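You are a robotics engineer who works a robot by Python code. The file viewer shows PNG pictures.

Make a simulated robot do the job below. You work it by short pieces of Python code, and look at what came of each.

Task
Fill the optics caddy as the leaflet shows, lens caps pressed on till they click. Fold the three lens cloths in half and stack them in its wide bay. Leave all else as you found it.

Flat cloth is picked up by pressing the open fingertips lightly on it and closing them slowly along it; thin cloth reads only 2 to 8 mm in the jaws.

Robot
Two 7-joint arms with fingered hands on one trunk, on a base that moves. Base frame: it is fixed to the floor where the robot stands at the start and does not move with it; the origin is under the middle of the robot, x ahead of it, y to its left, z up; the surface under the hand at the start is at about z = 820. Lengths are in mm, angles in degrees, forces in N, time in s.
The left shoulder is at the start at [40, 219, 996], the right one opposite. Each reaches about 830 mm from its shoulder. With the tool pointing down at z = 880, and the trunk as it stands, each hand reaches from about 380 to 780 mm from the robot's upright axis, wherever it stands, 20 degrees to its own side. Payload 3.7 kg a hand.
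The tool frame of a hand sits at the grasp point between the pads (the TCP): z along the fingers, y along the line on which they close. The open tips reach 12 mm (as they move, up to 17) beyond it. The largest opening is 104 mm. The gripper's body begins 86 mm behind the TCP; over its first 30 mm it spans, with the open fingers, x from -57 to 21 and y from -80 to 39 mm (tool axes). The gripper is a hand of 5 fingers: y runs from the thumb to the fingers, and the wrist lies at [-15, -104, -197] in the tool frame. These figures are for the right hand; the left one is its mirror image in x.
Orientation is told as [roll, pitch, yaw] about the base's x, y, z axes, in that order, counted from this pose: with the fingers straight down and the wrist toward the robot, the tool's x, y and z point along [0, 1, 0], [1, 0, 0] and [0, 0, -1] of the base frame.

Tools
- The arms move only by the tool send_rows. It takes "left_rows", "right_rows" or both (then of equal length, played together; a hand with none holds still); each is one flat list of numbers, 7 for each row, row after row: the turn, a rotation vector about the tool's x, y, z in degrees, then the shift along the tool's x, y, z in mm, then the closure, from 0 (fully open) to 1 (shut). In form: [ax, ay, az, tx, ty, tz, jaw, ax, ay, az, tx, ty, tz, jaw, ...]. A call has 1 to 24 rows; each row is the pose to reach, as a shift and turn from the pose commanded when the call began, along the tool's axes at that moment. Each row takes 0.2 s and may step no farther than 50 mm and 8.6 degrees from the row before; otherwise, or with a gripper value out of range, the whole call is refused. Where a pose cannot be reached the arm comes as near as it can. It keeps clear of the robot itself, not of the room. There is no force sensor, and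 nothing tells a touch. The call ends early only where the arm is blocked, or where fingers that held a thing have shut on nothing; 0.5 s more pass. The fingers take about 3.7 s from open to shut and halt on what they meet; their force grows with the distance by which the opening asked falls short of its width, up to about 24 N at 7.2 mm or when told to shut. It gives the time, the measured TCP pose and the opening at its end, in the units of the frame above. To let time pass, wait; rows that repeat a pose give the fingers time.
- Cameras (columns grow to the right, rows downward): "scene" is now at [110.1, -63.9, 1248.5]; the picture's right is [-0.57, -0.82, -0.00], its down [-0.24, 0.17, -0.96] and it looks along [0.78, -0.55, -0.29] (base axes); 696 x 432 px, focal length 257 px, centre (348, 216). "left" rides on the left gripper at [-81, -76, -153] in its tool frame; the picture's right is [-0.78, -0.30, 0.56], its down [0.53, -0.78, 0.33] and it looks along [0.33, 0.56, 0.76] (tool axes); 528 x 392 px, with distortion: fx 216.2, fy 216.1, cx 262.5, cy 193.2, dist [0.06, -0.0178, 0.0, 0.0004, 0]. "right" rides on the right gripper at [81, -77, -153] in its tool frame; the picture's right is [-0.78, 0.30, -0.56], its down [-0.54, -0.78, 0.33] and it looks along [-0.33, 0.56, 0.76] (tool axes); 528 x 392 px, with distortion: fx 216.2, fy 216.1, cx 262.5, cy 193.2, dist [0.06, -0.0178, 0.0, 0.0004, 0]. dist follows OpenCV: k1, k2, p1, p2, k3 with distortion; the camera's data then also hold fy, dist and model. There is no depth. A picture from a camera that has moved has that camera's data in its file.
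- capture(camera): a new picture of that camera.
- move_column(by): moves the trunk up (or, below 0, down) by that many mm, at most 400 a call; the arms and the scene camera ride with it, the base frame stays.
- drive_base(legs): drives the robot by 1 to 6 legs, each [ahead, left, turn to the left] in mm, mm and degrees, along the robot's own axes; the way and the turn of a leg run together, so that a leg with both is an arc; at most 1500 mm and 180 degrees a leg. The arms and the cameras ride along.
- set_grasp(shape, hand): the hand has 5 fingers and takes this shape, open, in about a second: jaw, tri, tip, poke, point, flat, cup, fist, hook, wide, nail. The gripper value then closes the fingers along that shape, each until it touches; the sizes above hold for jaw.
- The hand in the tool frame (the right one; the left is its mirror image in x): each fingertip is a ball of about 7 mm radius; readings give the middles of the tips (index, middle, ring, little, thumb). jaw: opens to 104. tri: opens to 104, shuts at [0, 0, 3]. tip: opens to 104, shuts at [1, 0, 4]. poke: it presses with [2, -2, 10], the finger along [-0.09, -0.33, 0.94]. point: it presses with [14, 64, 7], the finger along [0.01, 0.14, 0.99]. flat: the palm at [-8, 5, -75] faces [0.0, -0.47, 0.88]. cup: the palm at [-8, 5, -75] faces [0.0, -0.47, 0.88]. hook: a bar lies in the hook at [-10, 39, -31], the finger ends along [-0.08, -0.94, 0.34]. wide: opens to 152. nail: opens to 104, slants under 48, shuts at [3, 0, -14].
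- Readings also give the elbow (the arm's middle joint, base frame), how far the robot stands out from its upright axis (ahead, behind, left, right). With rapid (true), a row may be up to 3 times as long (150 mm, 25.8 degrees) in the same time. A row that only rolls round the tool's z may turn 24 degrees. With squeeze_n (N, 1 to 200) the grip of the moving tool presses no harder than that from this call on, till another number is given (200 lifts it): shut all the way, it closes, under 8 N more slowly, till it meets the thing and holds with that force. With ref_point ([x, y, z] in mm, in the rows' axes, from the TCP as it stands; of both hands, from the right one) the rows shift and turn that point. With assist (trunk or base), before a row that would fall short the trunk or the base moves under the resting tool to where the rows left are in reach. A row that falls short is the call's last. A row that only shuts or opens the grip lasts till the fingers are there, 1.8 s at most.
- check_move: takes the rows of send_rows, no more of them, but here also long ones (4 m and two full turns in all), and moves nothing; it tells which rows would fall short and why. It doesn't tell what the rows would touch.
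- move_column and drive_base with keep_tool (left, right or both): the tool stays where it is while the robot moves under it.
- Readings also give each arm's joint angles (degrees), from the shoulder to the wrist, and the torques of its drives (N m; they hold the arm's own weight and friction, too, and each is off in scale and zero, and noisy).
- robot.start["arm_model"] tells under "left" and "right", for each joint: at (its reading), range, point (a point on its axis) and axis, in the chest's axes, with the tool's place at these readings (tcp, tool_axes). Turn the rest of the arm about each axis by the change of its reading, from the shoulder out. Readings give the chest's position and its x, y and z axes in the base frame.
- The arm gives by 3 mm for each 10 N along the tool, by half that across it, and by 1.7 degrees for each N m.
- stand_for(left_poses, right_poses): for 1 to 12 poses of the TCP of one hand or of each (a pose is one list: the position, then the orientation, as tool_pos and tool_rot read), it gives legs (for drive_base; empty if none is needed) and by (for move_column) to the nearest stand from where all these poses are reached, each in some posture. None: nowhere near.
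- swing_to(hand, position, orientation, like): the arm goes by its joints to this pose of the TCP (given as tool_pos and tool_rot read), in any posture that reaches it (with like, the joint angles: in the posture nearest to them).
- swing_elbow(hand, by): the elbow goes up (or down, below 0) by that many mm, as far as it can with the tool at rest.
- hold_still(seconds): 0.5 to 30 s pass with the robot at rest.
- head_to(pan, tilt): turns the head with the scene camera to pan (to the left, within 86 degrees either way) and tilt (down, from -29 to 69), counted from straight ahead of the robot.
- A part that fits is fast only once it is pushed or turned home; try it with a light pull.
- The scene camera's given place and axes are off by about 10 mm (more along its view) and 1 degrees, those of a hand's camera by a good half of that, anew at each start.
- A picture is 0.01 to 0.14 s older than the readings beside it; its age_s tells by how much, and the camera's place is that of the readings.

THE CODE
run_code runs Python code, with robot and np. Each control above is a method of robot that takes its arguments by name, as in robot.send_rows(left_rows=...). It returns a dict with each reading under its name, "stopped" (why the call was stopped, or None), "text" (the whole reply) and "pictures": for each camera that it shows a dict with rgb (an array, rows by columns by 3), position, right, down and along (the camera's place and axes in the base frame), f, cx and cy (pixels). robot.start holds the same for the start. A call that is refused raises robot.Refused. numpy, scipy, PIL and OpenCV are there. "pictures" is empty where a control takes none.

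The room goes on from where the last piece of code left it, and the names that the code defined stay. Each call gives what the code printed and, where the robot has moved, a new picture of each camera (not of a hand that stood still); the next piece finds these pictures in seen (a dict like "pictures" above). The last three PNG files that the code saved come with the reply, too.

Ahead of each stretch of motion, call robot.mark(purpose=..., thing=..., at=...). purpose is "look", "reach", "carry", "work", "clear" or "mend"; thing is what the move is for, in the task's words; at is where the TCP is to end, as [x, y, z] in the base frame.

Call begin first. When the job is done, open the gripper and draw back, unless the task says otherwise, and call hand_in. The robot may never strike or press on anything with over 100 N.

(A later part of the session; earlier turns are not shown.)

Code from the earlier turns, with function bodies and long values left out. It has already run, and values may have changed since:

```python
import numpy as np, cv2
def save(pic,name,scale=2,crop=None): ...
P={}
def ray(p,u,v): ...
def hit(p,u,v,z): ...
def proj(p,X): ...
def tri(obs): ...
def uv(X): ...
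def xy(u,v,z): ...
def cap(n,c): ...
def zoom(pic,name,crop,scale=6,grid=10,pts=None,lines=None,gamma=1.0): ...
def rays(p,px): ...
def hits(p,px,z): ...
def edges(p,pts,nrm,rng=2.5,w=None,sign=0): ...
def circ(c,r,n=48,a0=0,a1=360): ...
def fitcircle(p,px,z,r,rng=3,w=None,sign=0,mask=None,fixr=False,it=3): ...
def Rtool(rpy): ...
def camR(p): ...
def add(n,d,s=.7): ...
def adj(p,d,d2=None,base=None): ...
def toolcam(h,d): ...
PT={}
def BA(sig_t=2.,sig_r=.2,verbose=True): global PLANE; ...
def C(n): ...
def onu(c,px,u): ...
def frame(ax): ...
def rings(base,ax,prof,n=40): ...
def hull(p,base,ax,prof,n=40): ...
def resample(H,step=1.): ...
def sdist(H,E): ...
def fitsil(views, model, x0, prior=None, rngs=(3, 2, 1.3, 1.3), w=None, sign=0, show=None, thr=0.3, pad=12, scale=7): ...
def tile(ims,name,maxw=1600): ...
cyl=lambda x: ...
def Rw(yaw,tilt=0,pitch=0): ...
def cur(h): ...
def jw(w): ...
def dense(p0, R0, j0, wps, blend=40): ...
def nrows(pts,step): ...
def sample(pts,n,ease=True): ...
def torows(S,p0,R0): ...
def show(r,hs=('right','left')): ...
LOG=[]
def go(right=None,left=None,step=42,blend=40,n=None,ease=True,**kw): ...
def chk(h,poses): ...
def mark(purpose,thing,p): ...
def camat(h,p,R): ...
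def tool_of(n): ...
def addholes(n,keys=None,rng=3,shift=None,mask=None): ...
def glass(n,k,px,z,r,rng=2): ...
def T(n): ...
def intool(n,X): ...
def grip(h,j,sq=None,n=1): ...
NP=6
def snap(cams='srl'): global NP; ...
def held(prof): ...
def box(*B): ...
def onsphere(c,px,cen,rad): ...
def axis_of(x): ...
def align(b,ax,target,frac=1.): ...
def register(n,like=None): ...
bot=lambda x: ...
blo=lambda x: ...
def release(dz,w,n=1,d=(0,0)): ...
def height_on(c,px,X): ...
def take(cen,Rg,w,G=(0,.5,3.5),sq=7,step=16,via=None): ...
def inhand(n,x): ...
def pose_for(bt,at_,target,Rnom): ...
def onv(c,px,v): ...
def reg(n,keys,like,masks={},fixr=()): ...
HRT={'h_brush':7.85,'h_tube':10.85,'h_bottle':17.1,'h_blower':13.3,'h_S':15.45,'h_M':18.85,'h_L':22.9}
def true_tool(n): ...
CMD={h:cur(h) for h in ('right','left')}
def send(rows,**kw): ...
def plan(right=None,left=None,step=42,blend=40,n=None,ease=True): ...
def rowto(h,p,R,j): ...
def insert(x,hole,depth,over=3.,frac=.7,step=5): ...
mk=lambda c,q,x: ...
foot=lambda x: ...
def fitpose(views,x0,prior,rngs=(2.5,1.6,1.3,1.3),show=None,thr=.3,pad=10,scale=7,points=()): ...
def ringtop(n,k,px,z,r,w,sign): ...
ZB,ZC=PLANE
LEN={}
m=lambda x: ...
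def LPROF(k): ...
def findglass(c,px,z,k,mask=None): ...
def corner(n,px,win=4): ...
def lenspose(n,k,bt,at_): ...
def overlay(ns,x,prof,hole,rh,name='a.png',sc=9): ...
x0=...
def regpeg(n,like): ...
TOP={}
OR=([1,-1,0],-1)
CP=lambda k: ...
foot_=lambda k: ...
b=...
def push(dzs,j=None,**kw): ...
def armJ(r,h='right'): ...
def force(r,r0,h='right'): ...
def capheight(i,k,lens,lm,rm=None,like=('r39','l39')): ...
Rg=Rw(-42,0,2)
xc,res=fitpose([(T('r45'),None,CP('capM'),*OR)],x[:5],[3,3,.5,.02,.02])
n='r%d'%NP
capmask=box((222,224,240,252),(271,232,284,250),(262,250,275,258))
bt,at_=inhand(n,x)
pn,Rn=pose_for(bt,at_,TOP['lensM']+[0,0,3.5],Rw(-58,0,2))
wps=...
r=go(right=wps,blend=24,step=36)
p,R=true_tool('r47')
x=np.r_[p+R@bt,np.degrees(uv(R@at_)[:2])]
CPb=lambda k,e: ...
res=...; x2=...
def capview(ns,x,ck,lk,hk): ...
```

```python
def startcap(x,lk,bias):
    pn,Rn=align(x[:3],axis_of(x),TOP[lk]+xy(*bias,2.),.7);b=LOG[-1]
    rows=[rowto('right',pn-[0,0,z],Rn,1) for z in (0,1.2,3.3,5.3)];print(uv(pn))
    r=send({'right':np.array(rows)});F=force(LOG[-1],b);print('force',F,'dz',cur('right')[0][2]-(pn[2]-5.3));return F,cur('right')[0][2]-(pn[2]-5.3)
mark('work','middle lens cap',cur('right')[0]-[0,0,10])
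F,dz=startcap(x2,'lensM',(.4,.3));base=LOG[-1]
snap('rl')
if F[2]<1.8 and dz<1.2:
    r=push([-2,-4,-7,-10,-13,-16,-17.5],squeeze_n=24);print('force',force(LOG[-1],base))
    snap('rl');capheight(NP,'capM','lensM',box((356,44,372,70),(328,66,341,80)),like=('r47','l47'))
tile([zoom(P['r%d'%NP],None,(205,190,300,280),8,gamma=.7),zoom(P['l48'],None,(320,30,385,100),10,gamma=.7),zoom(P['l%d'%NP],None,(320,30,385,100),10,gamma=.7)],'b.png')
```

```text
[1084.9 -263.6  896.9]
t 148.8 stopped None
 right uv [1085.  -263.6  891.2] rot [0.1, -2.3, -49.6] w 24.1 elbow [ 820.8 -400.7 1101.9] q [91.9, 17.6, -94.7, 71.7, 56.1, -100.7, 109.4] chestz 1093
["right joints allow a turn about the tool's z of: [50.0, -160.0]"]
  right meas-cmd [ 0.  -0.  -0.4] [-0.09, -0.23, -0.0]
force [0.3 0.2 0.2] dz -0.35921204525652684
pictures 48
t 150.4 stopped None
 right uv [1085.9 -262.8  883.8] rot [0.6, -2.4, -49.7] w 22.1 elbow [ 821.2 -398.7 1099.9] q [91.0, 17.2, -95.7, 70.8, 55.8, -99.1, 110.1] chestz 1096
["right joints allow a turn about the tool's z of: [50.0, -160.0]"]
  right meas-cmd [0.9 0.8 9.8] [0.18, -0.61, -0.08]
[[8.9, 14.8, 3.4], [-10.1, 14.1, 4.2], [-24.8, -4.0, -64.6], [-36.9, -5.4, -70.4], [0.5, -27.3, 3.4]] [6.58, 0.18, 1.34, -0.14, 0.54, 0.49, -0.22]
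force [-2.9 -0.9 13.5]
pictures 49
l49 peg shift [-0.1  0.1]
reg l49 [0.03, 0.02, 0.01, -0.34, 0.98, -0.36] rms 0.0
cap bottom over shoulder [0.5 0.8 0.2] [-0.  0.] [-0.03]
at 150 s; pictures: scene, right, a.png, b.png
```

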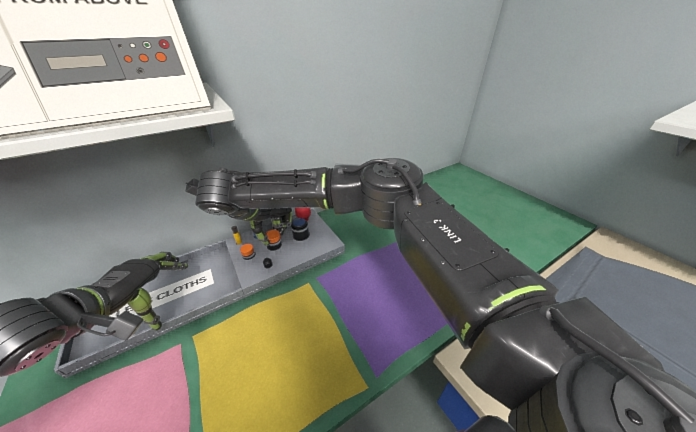

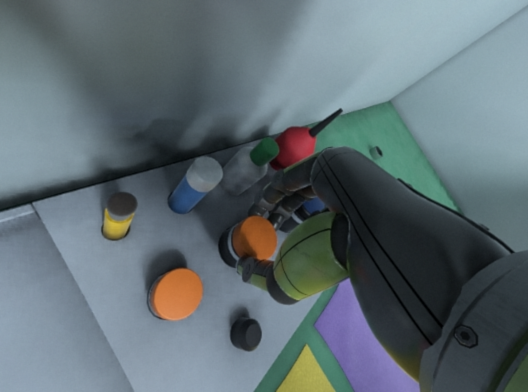

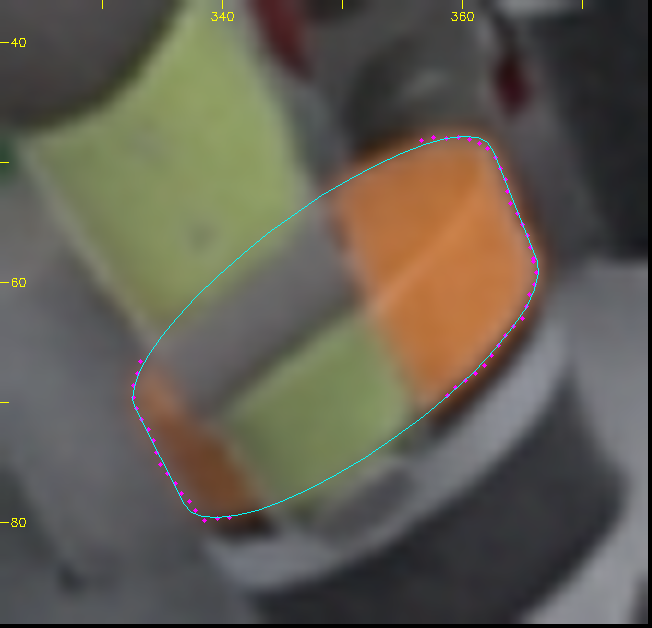

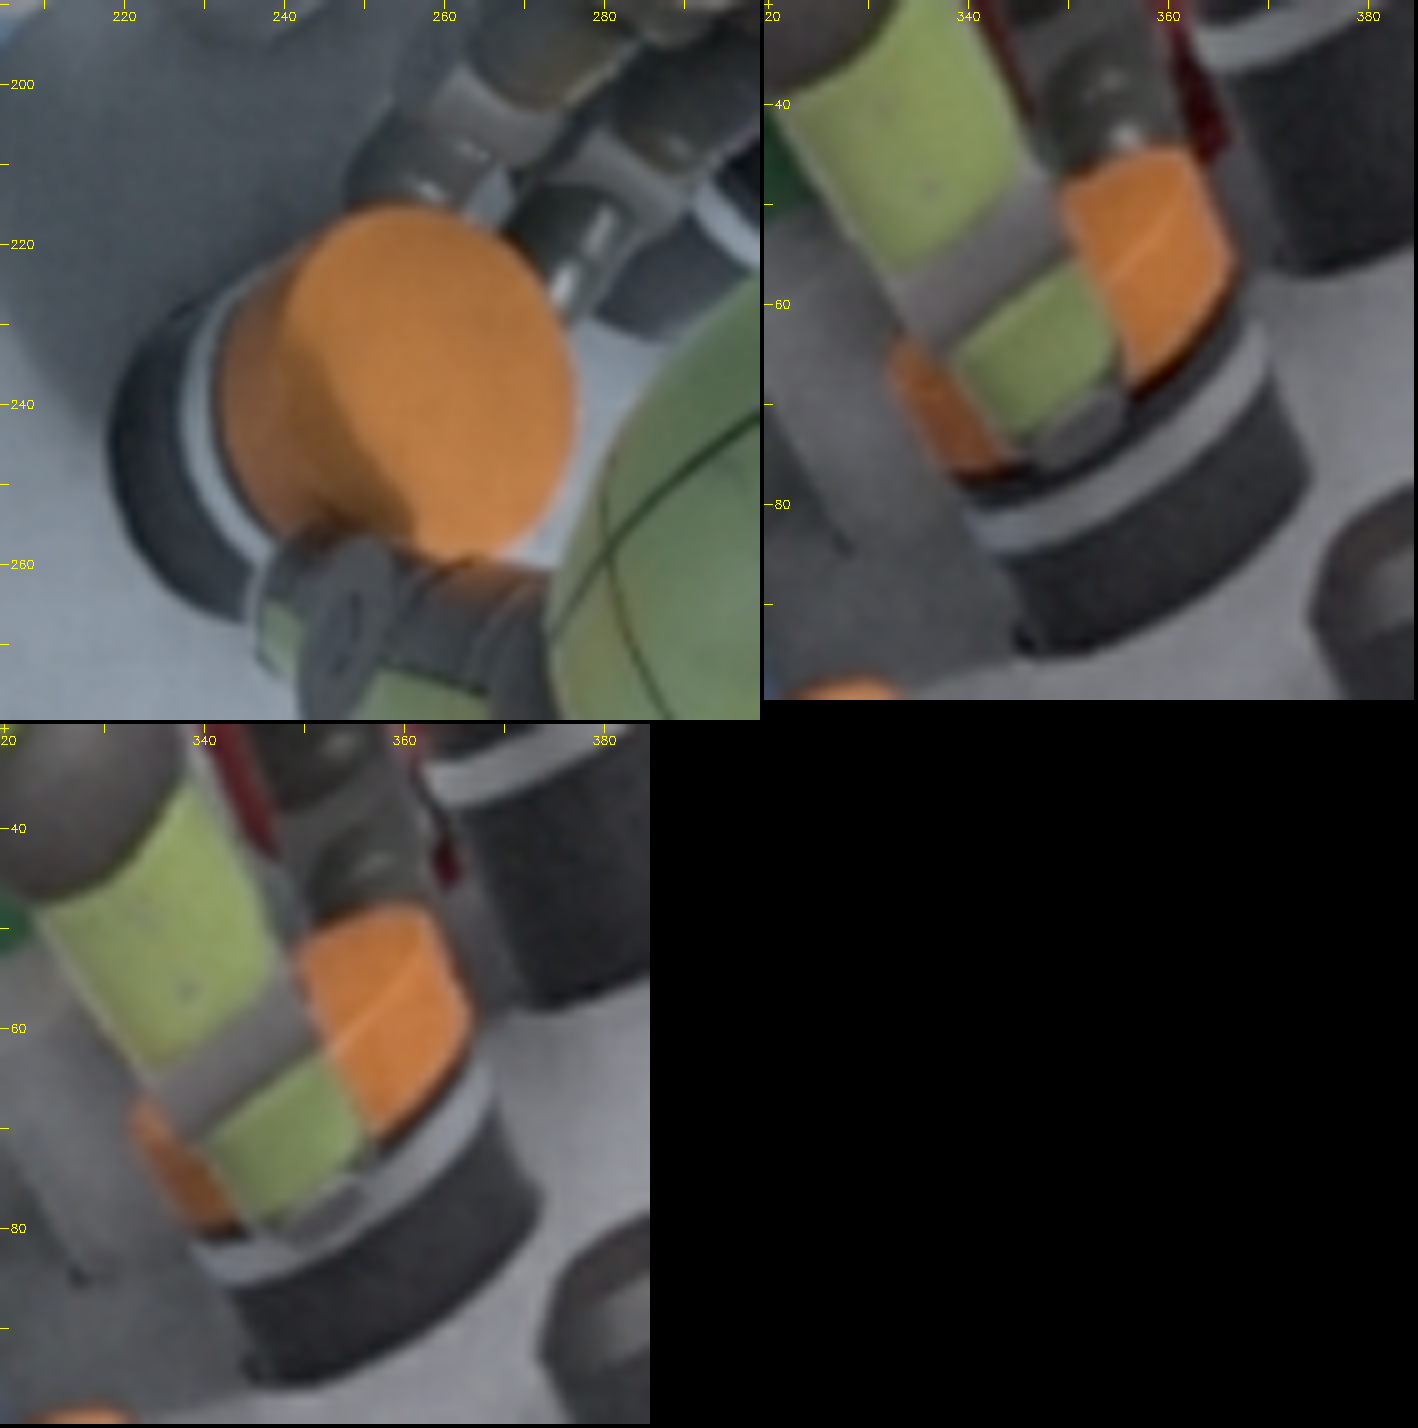

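```python
r=push([5,10,14,16.5,19],squeeze_n=6);print('force',force(LOG[-1],base))
snap('rl')
tile([zoom(P['r%d'%NP],None,(205,190,300,280),8,gamma=.7),zoom(P['l%d'%NP],None,(320,30,385,100),10,gamma=.7)],'b.png')
```

```text
t 151.9 stopped None
 right uv [1085.6 -263.5  892.7] rot [0.1, -2.3, -49.6] w 25.7 elbow [ 820.6 -400.6 1105. ] q [91.9, 17.5, -95.0, 71.6, 56.3, -100.5, 109.5] chestz 1096
["right joints allow a turn about the tool's z of: [50.0, -160.0]"]
  right meas-cmd [ 0.6  0.1 -0.3] [-0.06, -0.16, -0.0]
[[9.4, 15.8, 3.9], [-7.6, 15.7, 4.3], [-24.8, -3.5, -65.4], [-36.9, -4.2, -70.8], [-0.6, -29.9, 2.9]] [14.05, 0.3, 4.49, -0.3, -0.68, -0.36, -0.15]
force [-0.2 -0.4 -0.9]
pictures 50
at 152 s; pictures: scene, right, b.png
```

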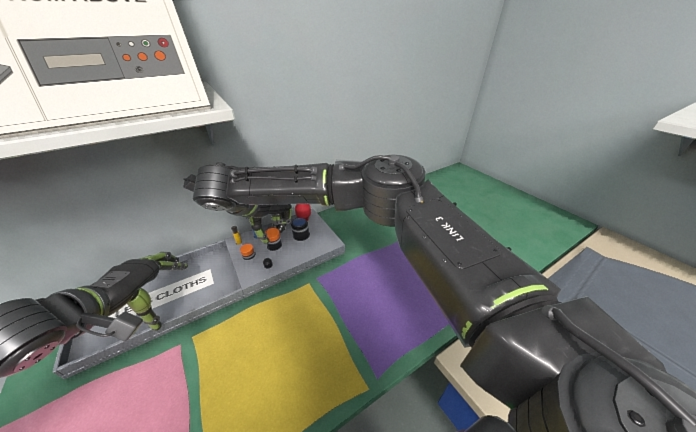

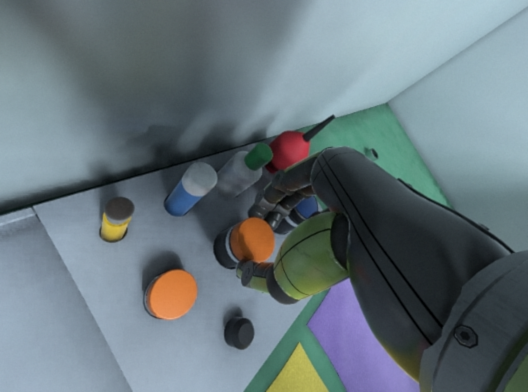

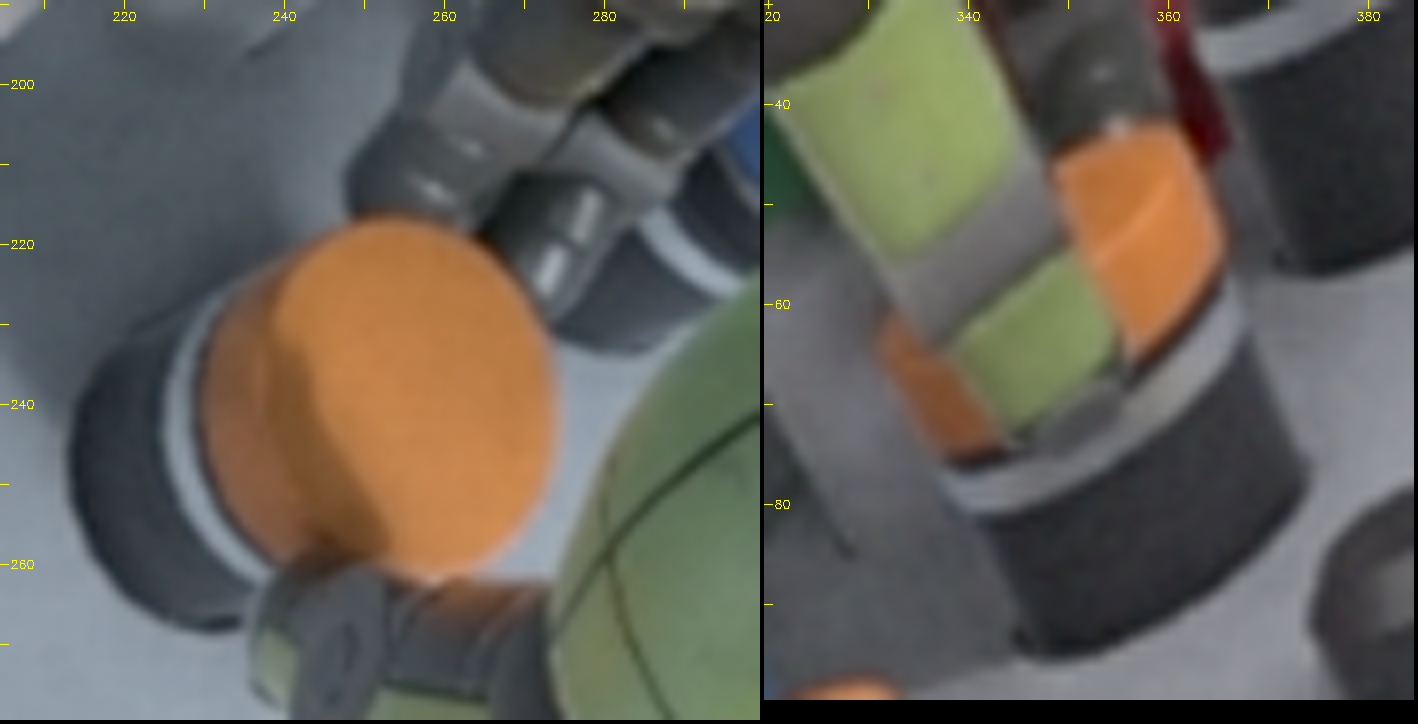

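```python
r=release(5.8,48,d=(-.3,.3))
p,R=CMD['right'];t=PT['capL'];Rg=Rw(-52,0,2)
pre=np.array([t[0],t[1],868]);mark('reach','large lens cap',np.array([t[0],t[1],ZB+12]))
wps=[(p+[0,0,32],None,None),(xy(1035,-300,928),None,None),(xy(995,-450,922),Rg,jw(64)),(pre+xy(5,25,22),None,None),(pre,None,None)]
r=go(right=wps,blend=22,step=38)
snap();zoom(P['r51'],'a.png',(150,150,330,310),5);zoom(P['l51'],'b.png',(280,0,430,150),7)
# top of the large lens in its pocket
reg('r36',['h_L'],'r35',{'h_L':lambda q:(q[:,1]>236)&(q[:,0]<231)})
regpeg('s37','s4');regpeg('l51','l37')
X=PT['h_L']+[0,0,LEN['lensL']['H']-19];o=[]
for n,m in (('r36',lambda q:q[:,0]<279),('r35',lambda q:q[:,0]<279),('s37',None),('l37',lambda q:q[:,1]>5)):
    f=findglass(C(n),proj(C(n),X),X[2],'lensL',mask=m);print(n,uv(f['c']-X),round(f['r'],2),round(f['res'],2))
```

```text
t 153.3 stopped None
 right uv [1085.1 -263.3  886.8] rot [0.1, -2.3, -49.6] w 49.2 elbow [ 820.8 -399.6 1102. ] q [91.3, 17.5, -95.2, 71.6, 55.9, -100.1, 109.9] chestz 1096
["right joints allow a turn about the tool's z of: [50.0, -160.0]"]
  right meas-cmd [ 0.5 -0.  -0.4] [-0.06, -0.16, -0.0]
t 157.1 stopped None
 right uv [ 958.8 -623.2  867.3] rot [0.1, -1.9, -43.6] w 62.7 elbow [ 598.6 -628.5 1098.1] q [94.1, 77.7, -100.9, 98.9, 51.1, -73.8, 81.1] chestz 1095
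["right joints allow a turn about the tool's z of: [120.0, -140.0]"]
  right meas-cmd [-0.4  0.4 -0.7] [0.14, 0.0, -0.1]
pictures 51
reg r36 [-0.0, 0.01, 0.03, -0.21, -0.09, 0.96] rms 0.0
['h_L d45.8 res0.08 n10']
reg r36 [-0.0, 0.01, 0.03, -0.21, -0.08, 0.95] rms 0.01
s37 peg shift [-0.1  0. ]
reg s37 [-0.03, 0.0, -0.07, 0.34, 0.43, -0.04] rms 0.01
l51 peg shift [-0.1  0.2]
reg l51 [0.09, 0.08, 0.09, -0.56, 0.56, -0.08] rms 0.0
r36 [-0.1  0.9  0. ] 16.31 0.13
r35 [-1.3 -0.7  0. ] 16.56 0.13
s37 [-0.8  0.2  0. ] 16.59 0.46
l37 [-1.9  4.1  0. ] 16.57 0.29
at 157 s; pictures: scene, right, a.png, b.png
```

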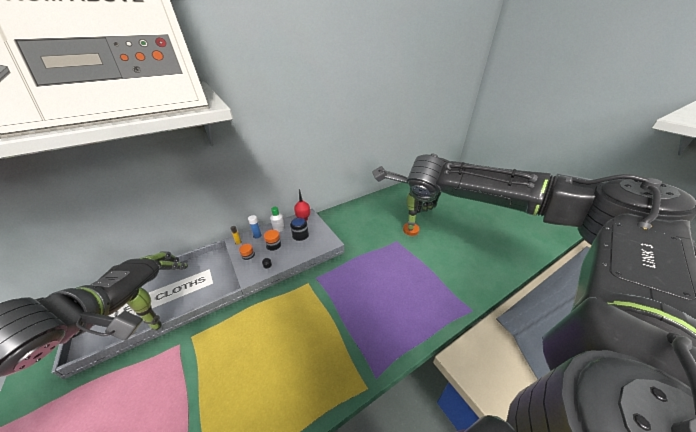

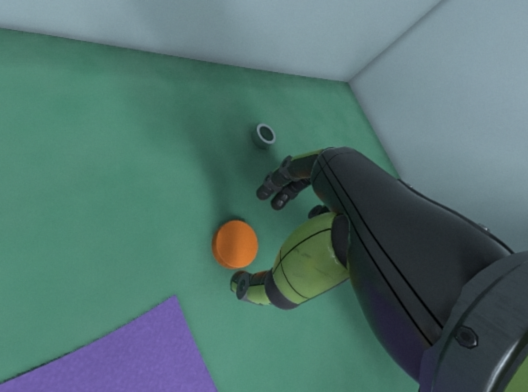

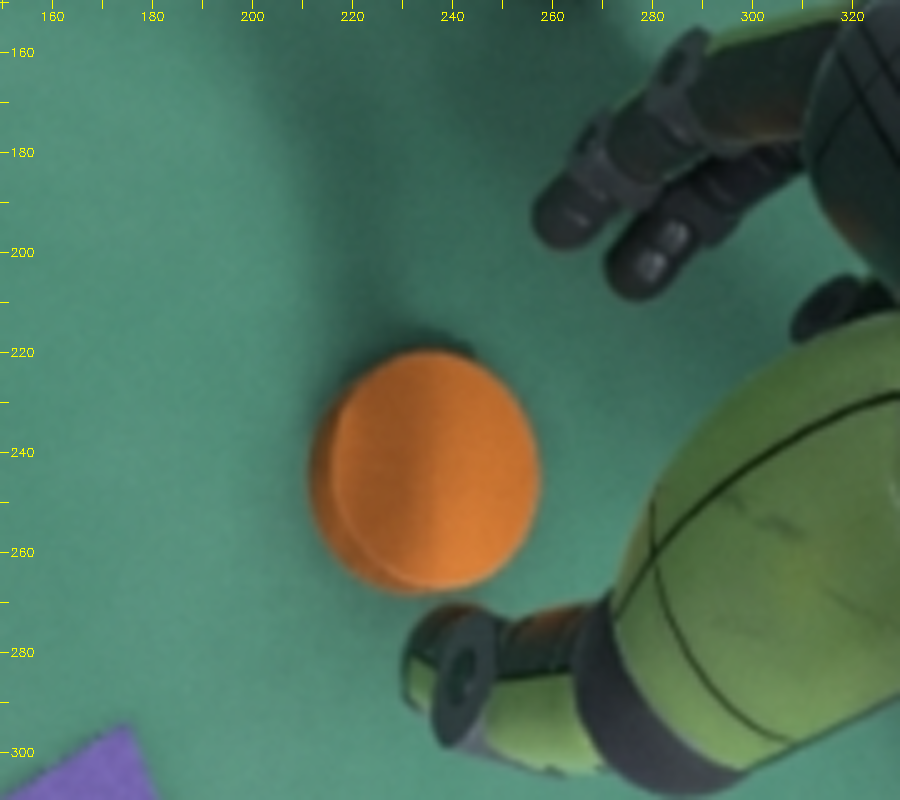

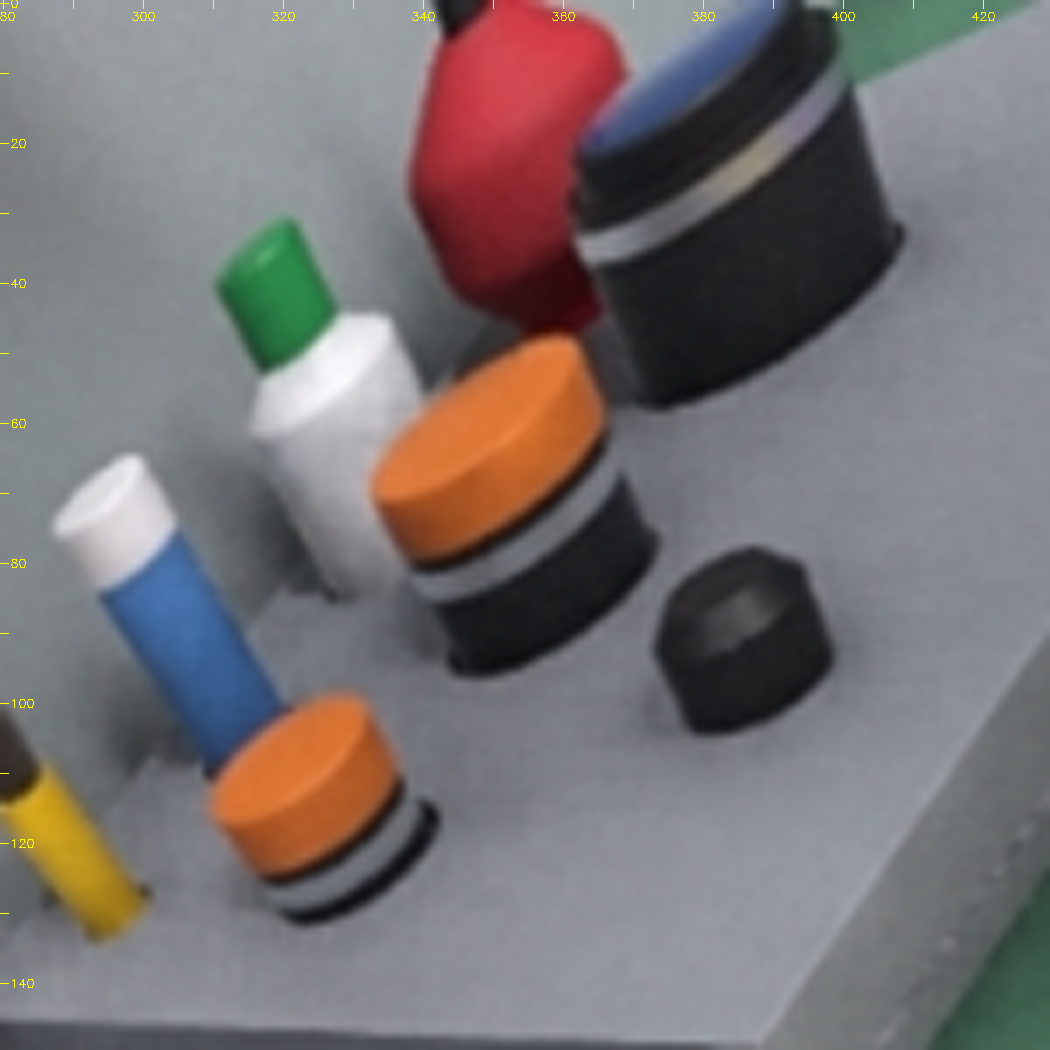

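```python
o=[]
for n,m in (('r36',lambda q:q[:,0]<279),('l37',lambda q:q[:,1]>5),('s37',None)):
    f=findglass(C(n),proj(C(n),X),X[2],'lensL',mask=m);o.append((C(n),*f['px']))
TOP['lensL'],e=tri(o[:2]);print(uv(TOP['lensL']-PT['h_L']),e,uv(tri(o)[0]-PT['h_L']))
x,res=fitpose([(T(n),None,lambda x:[(x[5],0),(x[5],x[6])],*OR) for n in ('r51','r24','r25','r20')],[*PT['capL'][:2],ZB,0,0,22.4,11.9],[3,3,3,.02,.02,1,.5]);print(uv(x[:3]),x[5:],res)
LEN['capL']=dict(r=x[5],H=x[6])
xc,res=fitpose([(T('r51'),None,CP('capL'),*OR)],[x[0],x[1],819,0,0],[3,3,.2,.02,.02]);print(uv(xc[:3]),res)
r=take(xc[:3]+[0,0,8.3],Rg,58,G=(0,-2,3.5),sq=16,step=13)
snap('r');n='r%d'%NP
capmask=box((215,219,238,256),(272,228,290,246))
x,res=fitpose([(T(n),capmask,CP('capL'),*OR)],[*(xc[:3]-2.5*Rg[:,1]*[1,1,0]),0,0],[3,3,.05,.05,.05],show='a.png',scale=10,pad=16);print(uv(x[:3]),res)
bt,at_=inhand(n,x);print(bt,at_*57.3)
```

```text
[ 0.   0.8 46.1] [0.4, 0.4] [ 0.1  0.3 46. ]
[ 958.9 -623.1  817.9] [22.5 11.6] [0.04, -0.01, 0.09, -0.1]
[ 959.2 -622.3  818.9] [-0.07]
t 160.3 stopped None
 right uv [ 960.4 -622.3  831.3] rot [0.1, -1.7, -43.5] w 35.6 elbow [ 605.3 -626.2 1091.1] q [89.5, 76.4, -102.2, 97.2, 48.6, -69.4, 84.6] chestz 1095
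["right joints allow a turn about the tool's z of: [120.0, -140.0]"]
  right meas-cmd [-0.   1.5  0.5] [0.28, 0.15, 0.0]
aim [ 960.4 -623.8  830.8] [[9.6, 18.9, 3.6], [-9.2, 19.5, 4.7], [-24.9, -6.9, -60.5], [-35.7, -7.9, -65.6], [0.0, -33.5, 2.6]]
pictures 52
[ 956.9 -619.2  818.9] [-0.06]
[-1.2 -5.6 12.4] [  0.1   1.7 -57.3]
at 160 s; pictures: scene, right, a.png
```

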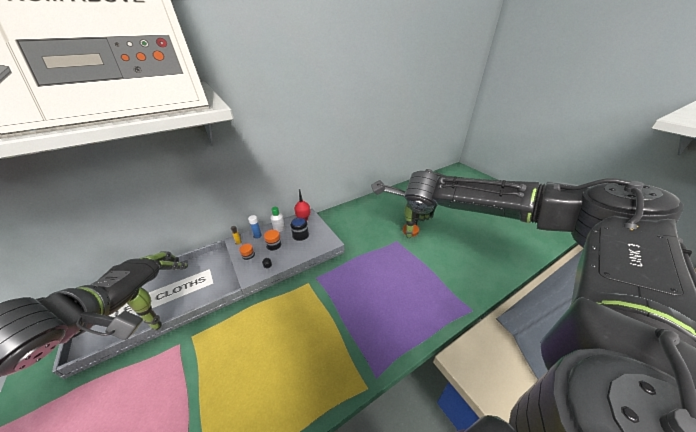

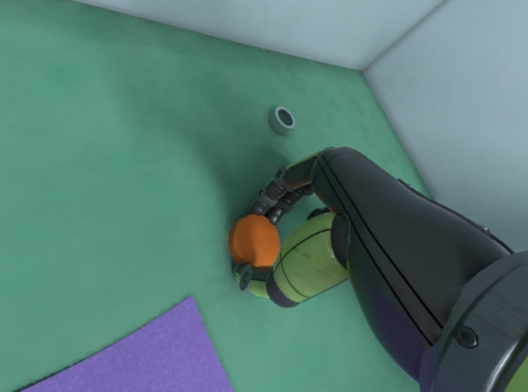

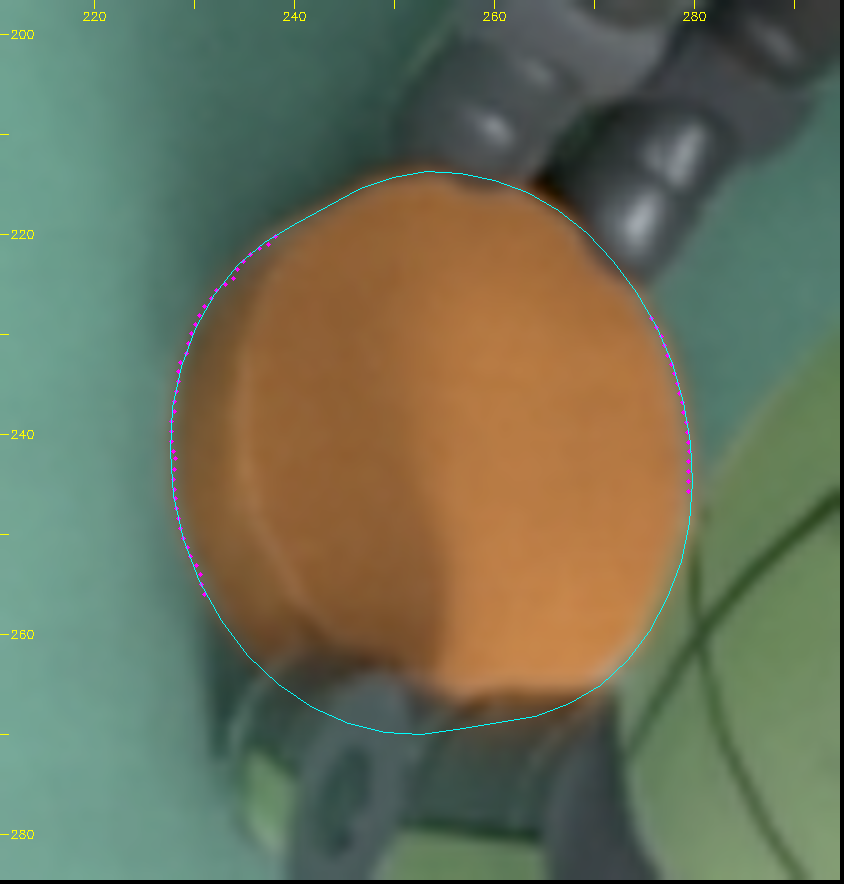

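```python
pn,Rn=pose_for(bt,at_,TOP['lensL']+[0,0,4],Rw(-66,0,2));print(uv(pn))
p,R=CMD['right']
wps=[(p+xy(0,0,35),None,None),(xy(1010,-480,918),None,None),(xy(1055,-375,928),Rn,None),(pn+xy(-5,-5,10),Rn,None),(pn,Rn,None)]
mark('carry','large lens cap',pn-[0,0,10])
r=go(right=wps,blend=24,step=36);print(r['right_fingertips'])
snap();tile([zoom(P['r53'],None,(195,190,300,290),8,gamma=.7),zoom(P['l53'],None,(335,0,420,70),9,gamma=.7),zoom(P['s53'],None,(270,190,330,245),10,gamma=.7)],'b.png')
```

```text
[1087.  -336.6  913.1]
t 164.0 stopped None
 right uv [1086.9 -336.5  912.2] rot [-0.1, -1.6, -57.4] w 35.0 elbow [ 808.2 -438.3 1119. ] q [94.7, 24.8, -96.0, 71.3, 59.1, -101.4, 108.8] chestz 1096
["right joints allow a turn about the tool's z of: [50.0, -160.0]"]
  right meas-cmd [-0.1  0.  -0.9] [-0.06, 0.2, 0.1]
[[7.3, 20.0, 3.6], [-10.5, 20.8, 3.4], [-25.3, -4.1, -66.7], [-37.1, -5.1, -70.3], [-1.1, -31.3, 2.3]]
pictures 53
at 164 s; pictures: scene, right, b.png
```

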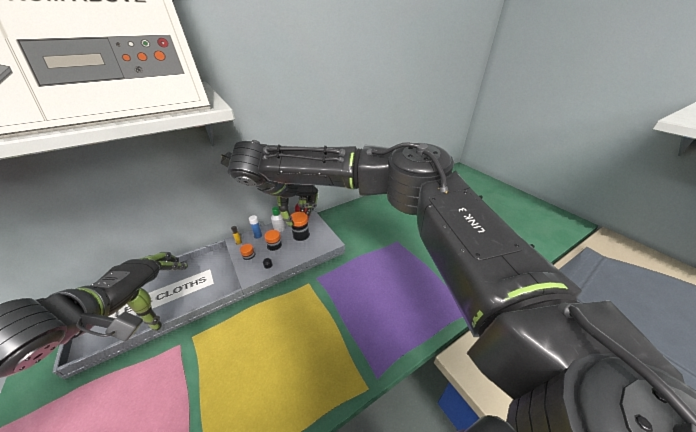

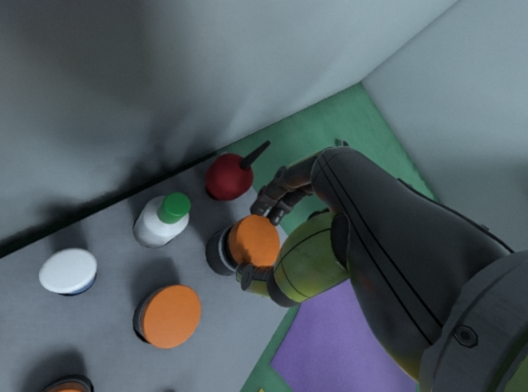

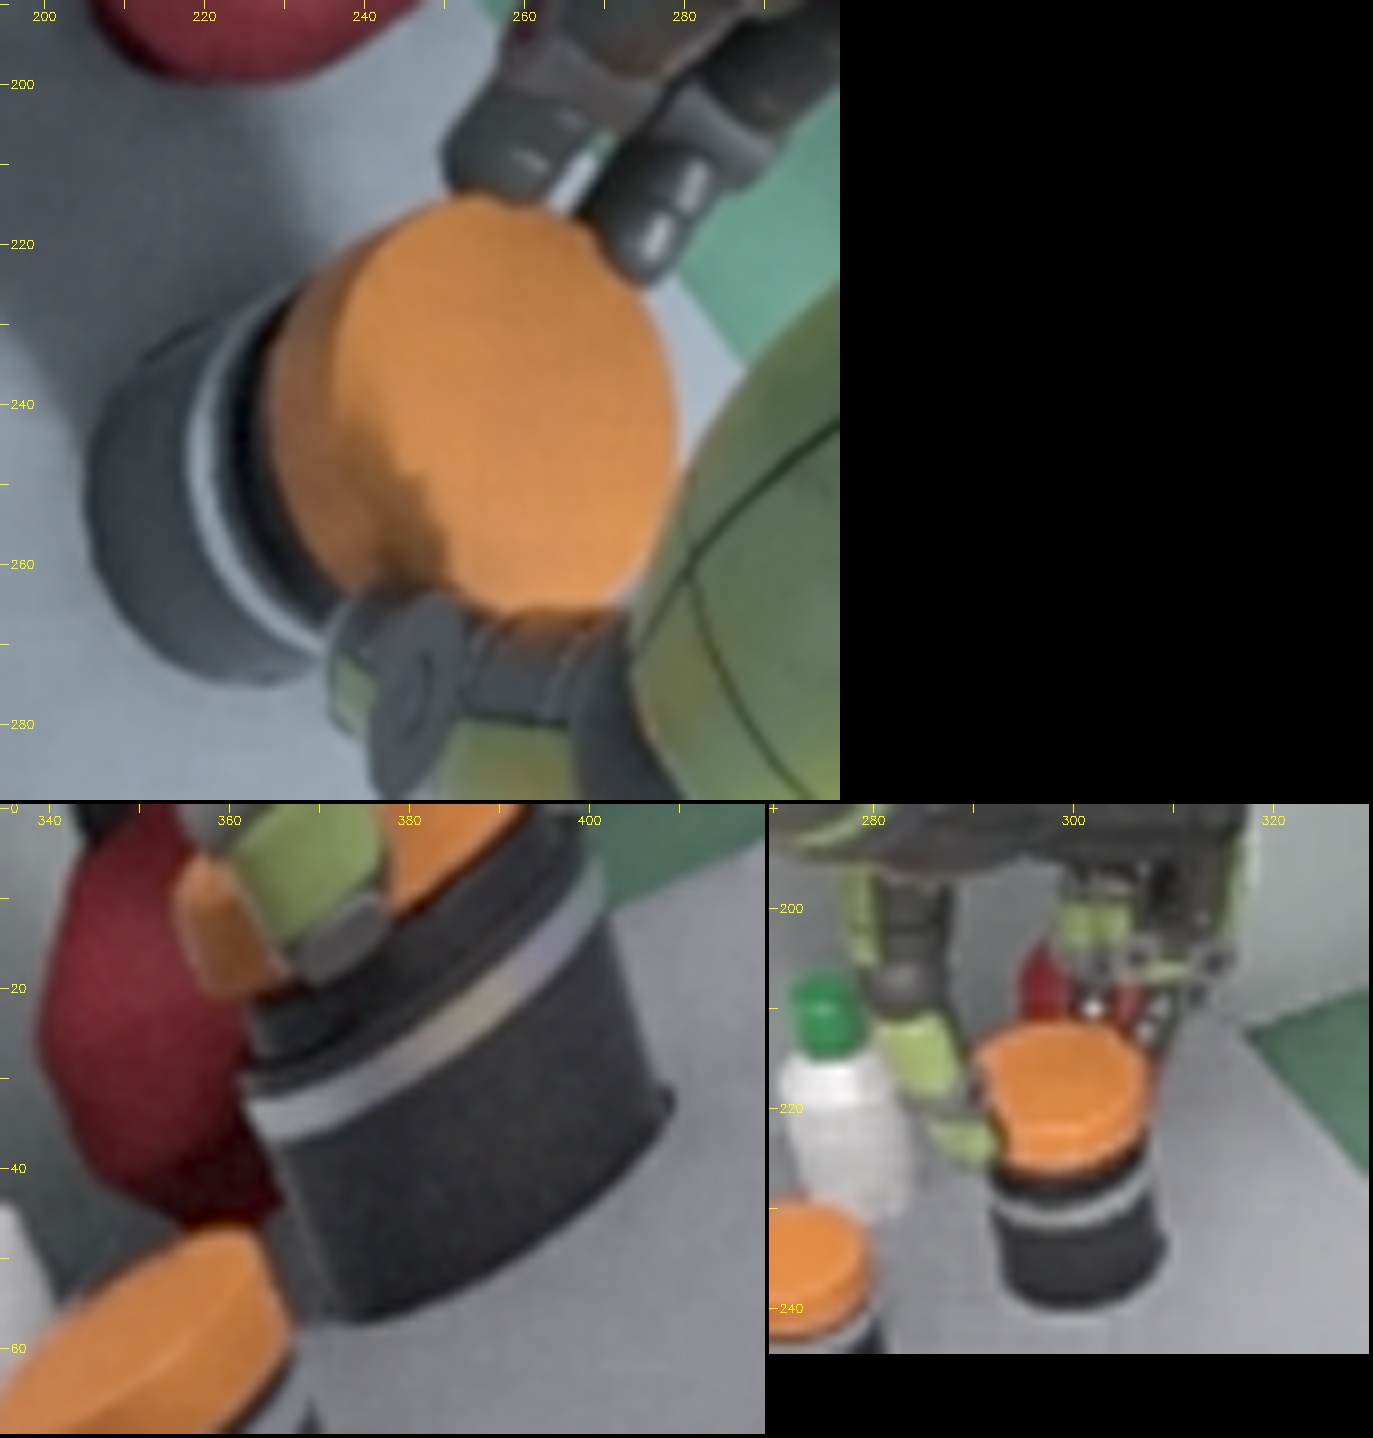

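```python
reg('r53',['h_L'],'r34',{'h_L':lambda q:(q[:,1]>243)&(q[:,0]<216)})
regpeg('l53','l34');regpeg('s53','s17')
# height of the silver band's lower edge, from the picture where the lens stood on the bench
c=T('r32');L=LEN['lensL'];best=[]
for h in np.arange(48,56,.25):
    f=fitcircle(c,proj(c,x0[:3]+[0,0,h]),x0[2]+h,L['r'],rng=1.5,w=[0,1,0],sign=-1,mask=lambda q:(q[:,0]<222)&(q[:,1]>228),fixr=True);best.append((np.linalg.norm(f['c'][:2]-x0[:2]),h,f['res']))
print(sorted(best)[:3]);hb=sorted(best)[0][1]
b=foot_('lensL')+[0,0,hb];f=fitcircle(C('r53'),proj(C('r53'),b),b[2],L['r'],rng=1.5,w=[1,1,1],sign=-1,mask=lambda q:(q[:,0]<232)&(q[:,1]>230),fixr=True);print('band centre - assumed',uv(f['c']-b),f['res'],f['n'])
p,R=true_tool('r53');x=np.r_[p+R@bt,np.degrees(uv(R@at_)[:2])];print('by in-hand',uv(x[:3]-TOP['lensL']),x[3:])
x2,res=fitpose([(C('r53'),box((222,214,248,260),(272,228,290,246)),CP('capL'),*OR),(C('l53'),box((379,2,395,14),(350,9,364,24)),CP('capL'),[.3,1,0],-1),(C('s53'),box((295,215,312,230)),CP('capL'),*OR)],x,[3,3,3,3,3],show='a.png',scale=9);print('fit',uv(x2[:3]-TOP['lensL']),x2[3:],res)
capview(('r53','l53'),x2,'capL','lensL','h_L')
```

```text
reg r53 [-0.01, 0.01, 0.03, -0.35, -0.19, 1.03] rms 0.01
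['h_L d45.8 res0.08 n10']
reg r53 [-0.01, 0.01, 0.03, -0.36, -0.2, 1.03] rms 0.01
l53 peg shift [0.  0.2]
reg l53 [0.04, 0.03, 0.01, -0.33, 1.02, -0.46] rms 0.0
s53 peg shift [ 0.1 -0. ]
reg s53 [0.01, 0.0, -0.02, 0.31, -0.12, -0.07] rms 0.0
Traceback (most recent call last):
  File "code89", line 6, in <module>
    f=fitcircle(c,proj(c,x0[:3]+[0,0,h]),x0[2]+h,L['r'],rng=1.5,w=[0,1,0],sign=-1,mask=lambda q:(q[:,0]<222)&(q[:,1]>228),fixr=True);best.append((np.linalg.norm(f['c'][:2]-x0[:2]),h,f['res']))
  File "code11", line 34, in fitcircle
    E=hits(p,e[ok],z)
  File "code11", line 12, in hits
    d=rays(p,px);o=np.array(p['position']);return o+d*((z-o[2])/d[:,2])[:,None]
  File "code11", line 7, in rays
    n=cv2.undistortPoints(px.reshape(-1,1,2),K,np.array(p['dist'])).reshape(-1,2)
      ~~~~~~~~~~~~~~~~~~~^^^^^^^^^^^^^^^^^^^^^^^^^^^^^^^^^^^^^^^^^^
cv2.error: OpenCV(4.12.0) /io/opencv/modules/calib3d/src/undistort.dispatch.cpp:347: error: (-215:Assertion failed) CV_IS_MAT(_src) && CV_IS_MAT(_dst) && (_src->rows == 1 || _src->cols == 1) && (_dst->rows == 1 || _dst->cols == 1) && _src->cols + _src->rows - 1 == _dst->rows + _dst->cols - 1 && (CV_MAT_TYPE(_src->type) == CV_32FC2 || CV_MAT_TYPE(_src->type) == CV_64FC2) && (CV_MAT_TYPE(_dst->type) == CV_32FC2 || CV_MAT_TYPE(_dst->type) == CV_64FC2) in function 'cvUndistortPointsInternal'
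at 164 s; pictures: none, as the robot has not moved
```

```python
best=[]
for h in np.arange(48,56,.25):
    try: f=fitcircle(c,proj(c,x0[:3]+[0,0,h]),x0[2]+h,L['r'],rng=1.5,w=[0,1,0],sign=1,mask=lambda q:(q[:,0]<222)&(q[:,1]>228),fixr=True)
    except Exception: continue
    best.append((round(np.linalg.norm(f['c'][:2]-x0[:2]),2),h,round(f['res'],2),f['n']))
print(sorted(best)[:3]);hb=sorted(best)[0][1]
b=foot_('lensL')+[0,0,hb];f=fitcircle(C('r53'),proj(C('r53'),b),b[2],L['r'],rng=1.5,w=[1,1,1],sign=1,mask=lambda q:(q[:,0]<232)&(q[:,1]>230),fixr=True);print('band centre - assumed',uv(f['c']-b),f['res'],f['n'])
p,R=true_tool('r53');x=np.r_[p+R@bt,np.degrees(uv(R@at_)[:2])];print('by in-hand',uv(x[:3]-TOP['lensL']),x[3:])
x2,res=fitpose([(C('r53'),box((222,214,248,260),(272,228,290,246)),CP('capL'),*OR),(C('l53'),box((379,2,395,14),(350,9,364,24)),CP('capL'),[.3,1,0],-1),(C('s53'),box((295,215,312,230)),CP('capL'),*OR)],x,[3,3,3,3,3],show='a.png',scale=9);print('fit',uv(x2[:3]-TOP['lensL']),x2[3:],res)
capview(('r53','l53'),x2,'capL','lensL','h_L')
```

```text
[(np.float64(0.18), np.float64(53.0), 0.08, 11), (np.float64(0.2), np.float64(53.25), 0.08, 11), (np.float64(0.21), np.float64(52.75), 0.08, 11)]
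band centre - assumed [-0.7 -0.8  0. ] 0.12165575135172091 13
by in-hand [ 0.3 -0.5  4. ] [0.3 0. ]
fit [ 0.2 -0.9  3.6] [-1.8 -0.3] [-0.06, 0.11, 0.16]
at 164 s; pictures: a.png, b.png
```

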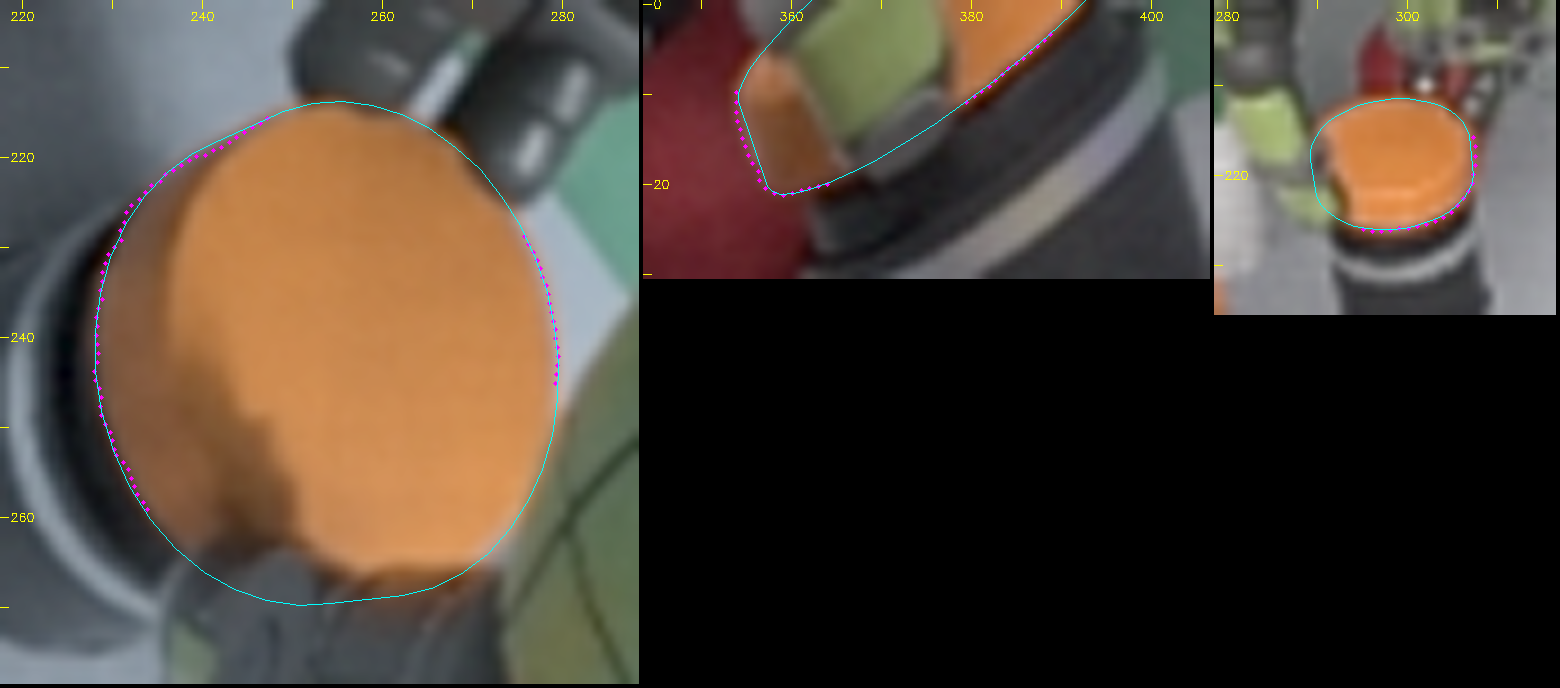

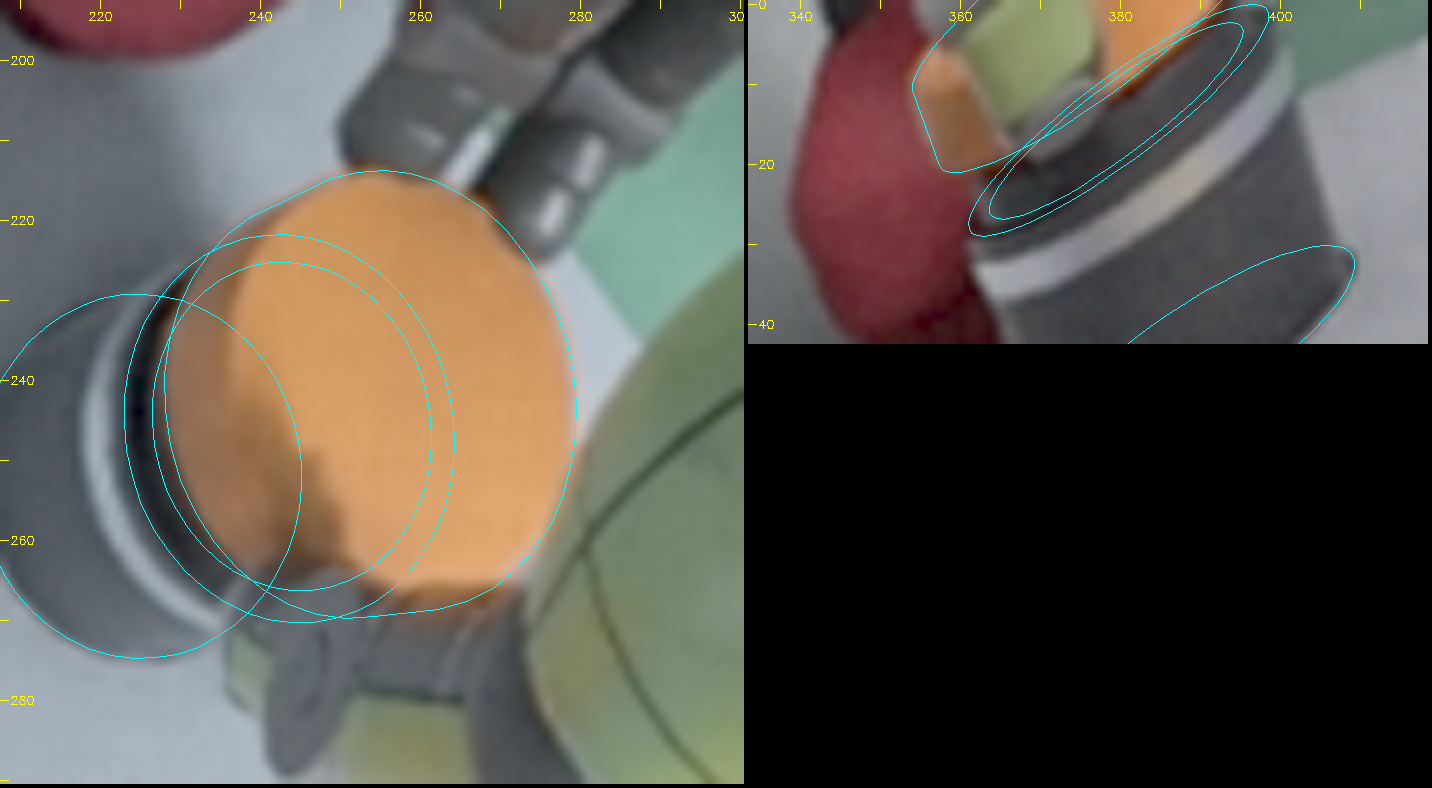

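```python
x=np.r_[TOP['lensL']+xy(.25,-.7,3.7),-.9,-.15]
mark('work','large lens cap',cur('right')[0]-[0,0,10])
F,dz=startcap(x,'lensL',(-.1,-.25));base=LOG[-1]
snap('rl');n0=NP
if F[2]<1.8 and dz<1.2:
    r=push([-2,-4,-7,-10,-13,-16,-18],squeeze_n=24);print('force',force(LOG[-1],base))
    snap('rl')
tile([zoom(P['r%d'%NP],None,(195,190,300,290),7,gamma=.7),zoom(P['l%d'%n0],None,(345,0,415,62),11,gamma=.7),zoom(P['l%d'%NP],None,(345,0,415,62),11,gamma=.7)],'b.png')
```

```text
[1086.7 -336.1  910.5]
t 165.1 stopped None
 right uv [1086.8 -336.   904.4] rot [-0.9, -1.4, -57.3] w 35.0 elbow [ 809.4 -436.4 1115.1] q [94.0, 24.3, -96.2, 70.5, 59.0, -101.2, 108.5] chestz 1096
["right joints allow a turn about the tool's z of: [50.0, -160.0]"]
  right meas-cmd [ 0.1  0.1 -0.8] [-0.07, 0.17, 0.08]
force [ 0.1  0.2 -0.4] dz -0.77455047745309
pictures 54
t 166.6 stopped None
 right uv [1086.7 -335.6  897.6] rot [-0.4, -1.6, -57.4] w 31.4 elbow [ 809.6 -435.4 1110. ] q [92.9, 24.1, -96.1, 70.0, 58.1, -100.4, 108.9] chestz 1096
["right joints allow a turn about the tool's z of: [40.0, -160.0]"]
  right meas-cmd [ 0.   0.4 10.7] [0.06, -0.41, -0.03]
[[8.7, 19.0, 4.1], [-8.4, 20.7, 2.6], [-25.3, -4.1, -66.7], [-37.1, -5.1, -70.3], [1.0, -31.6, 2.6]] [5.4, -0.15, 1.13, -0.03, 0.86, 0.47, -0.24]
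force [-2.1 -0.8 15.2]
pictures 55
at 167 s; pictures: scene, right, b.png
```

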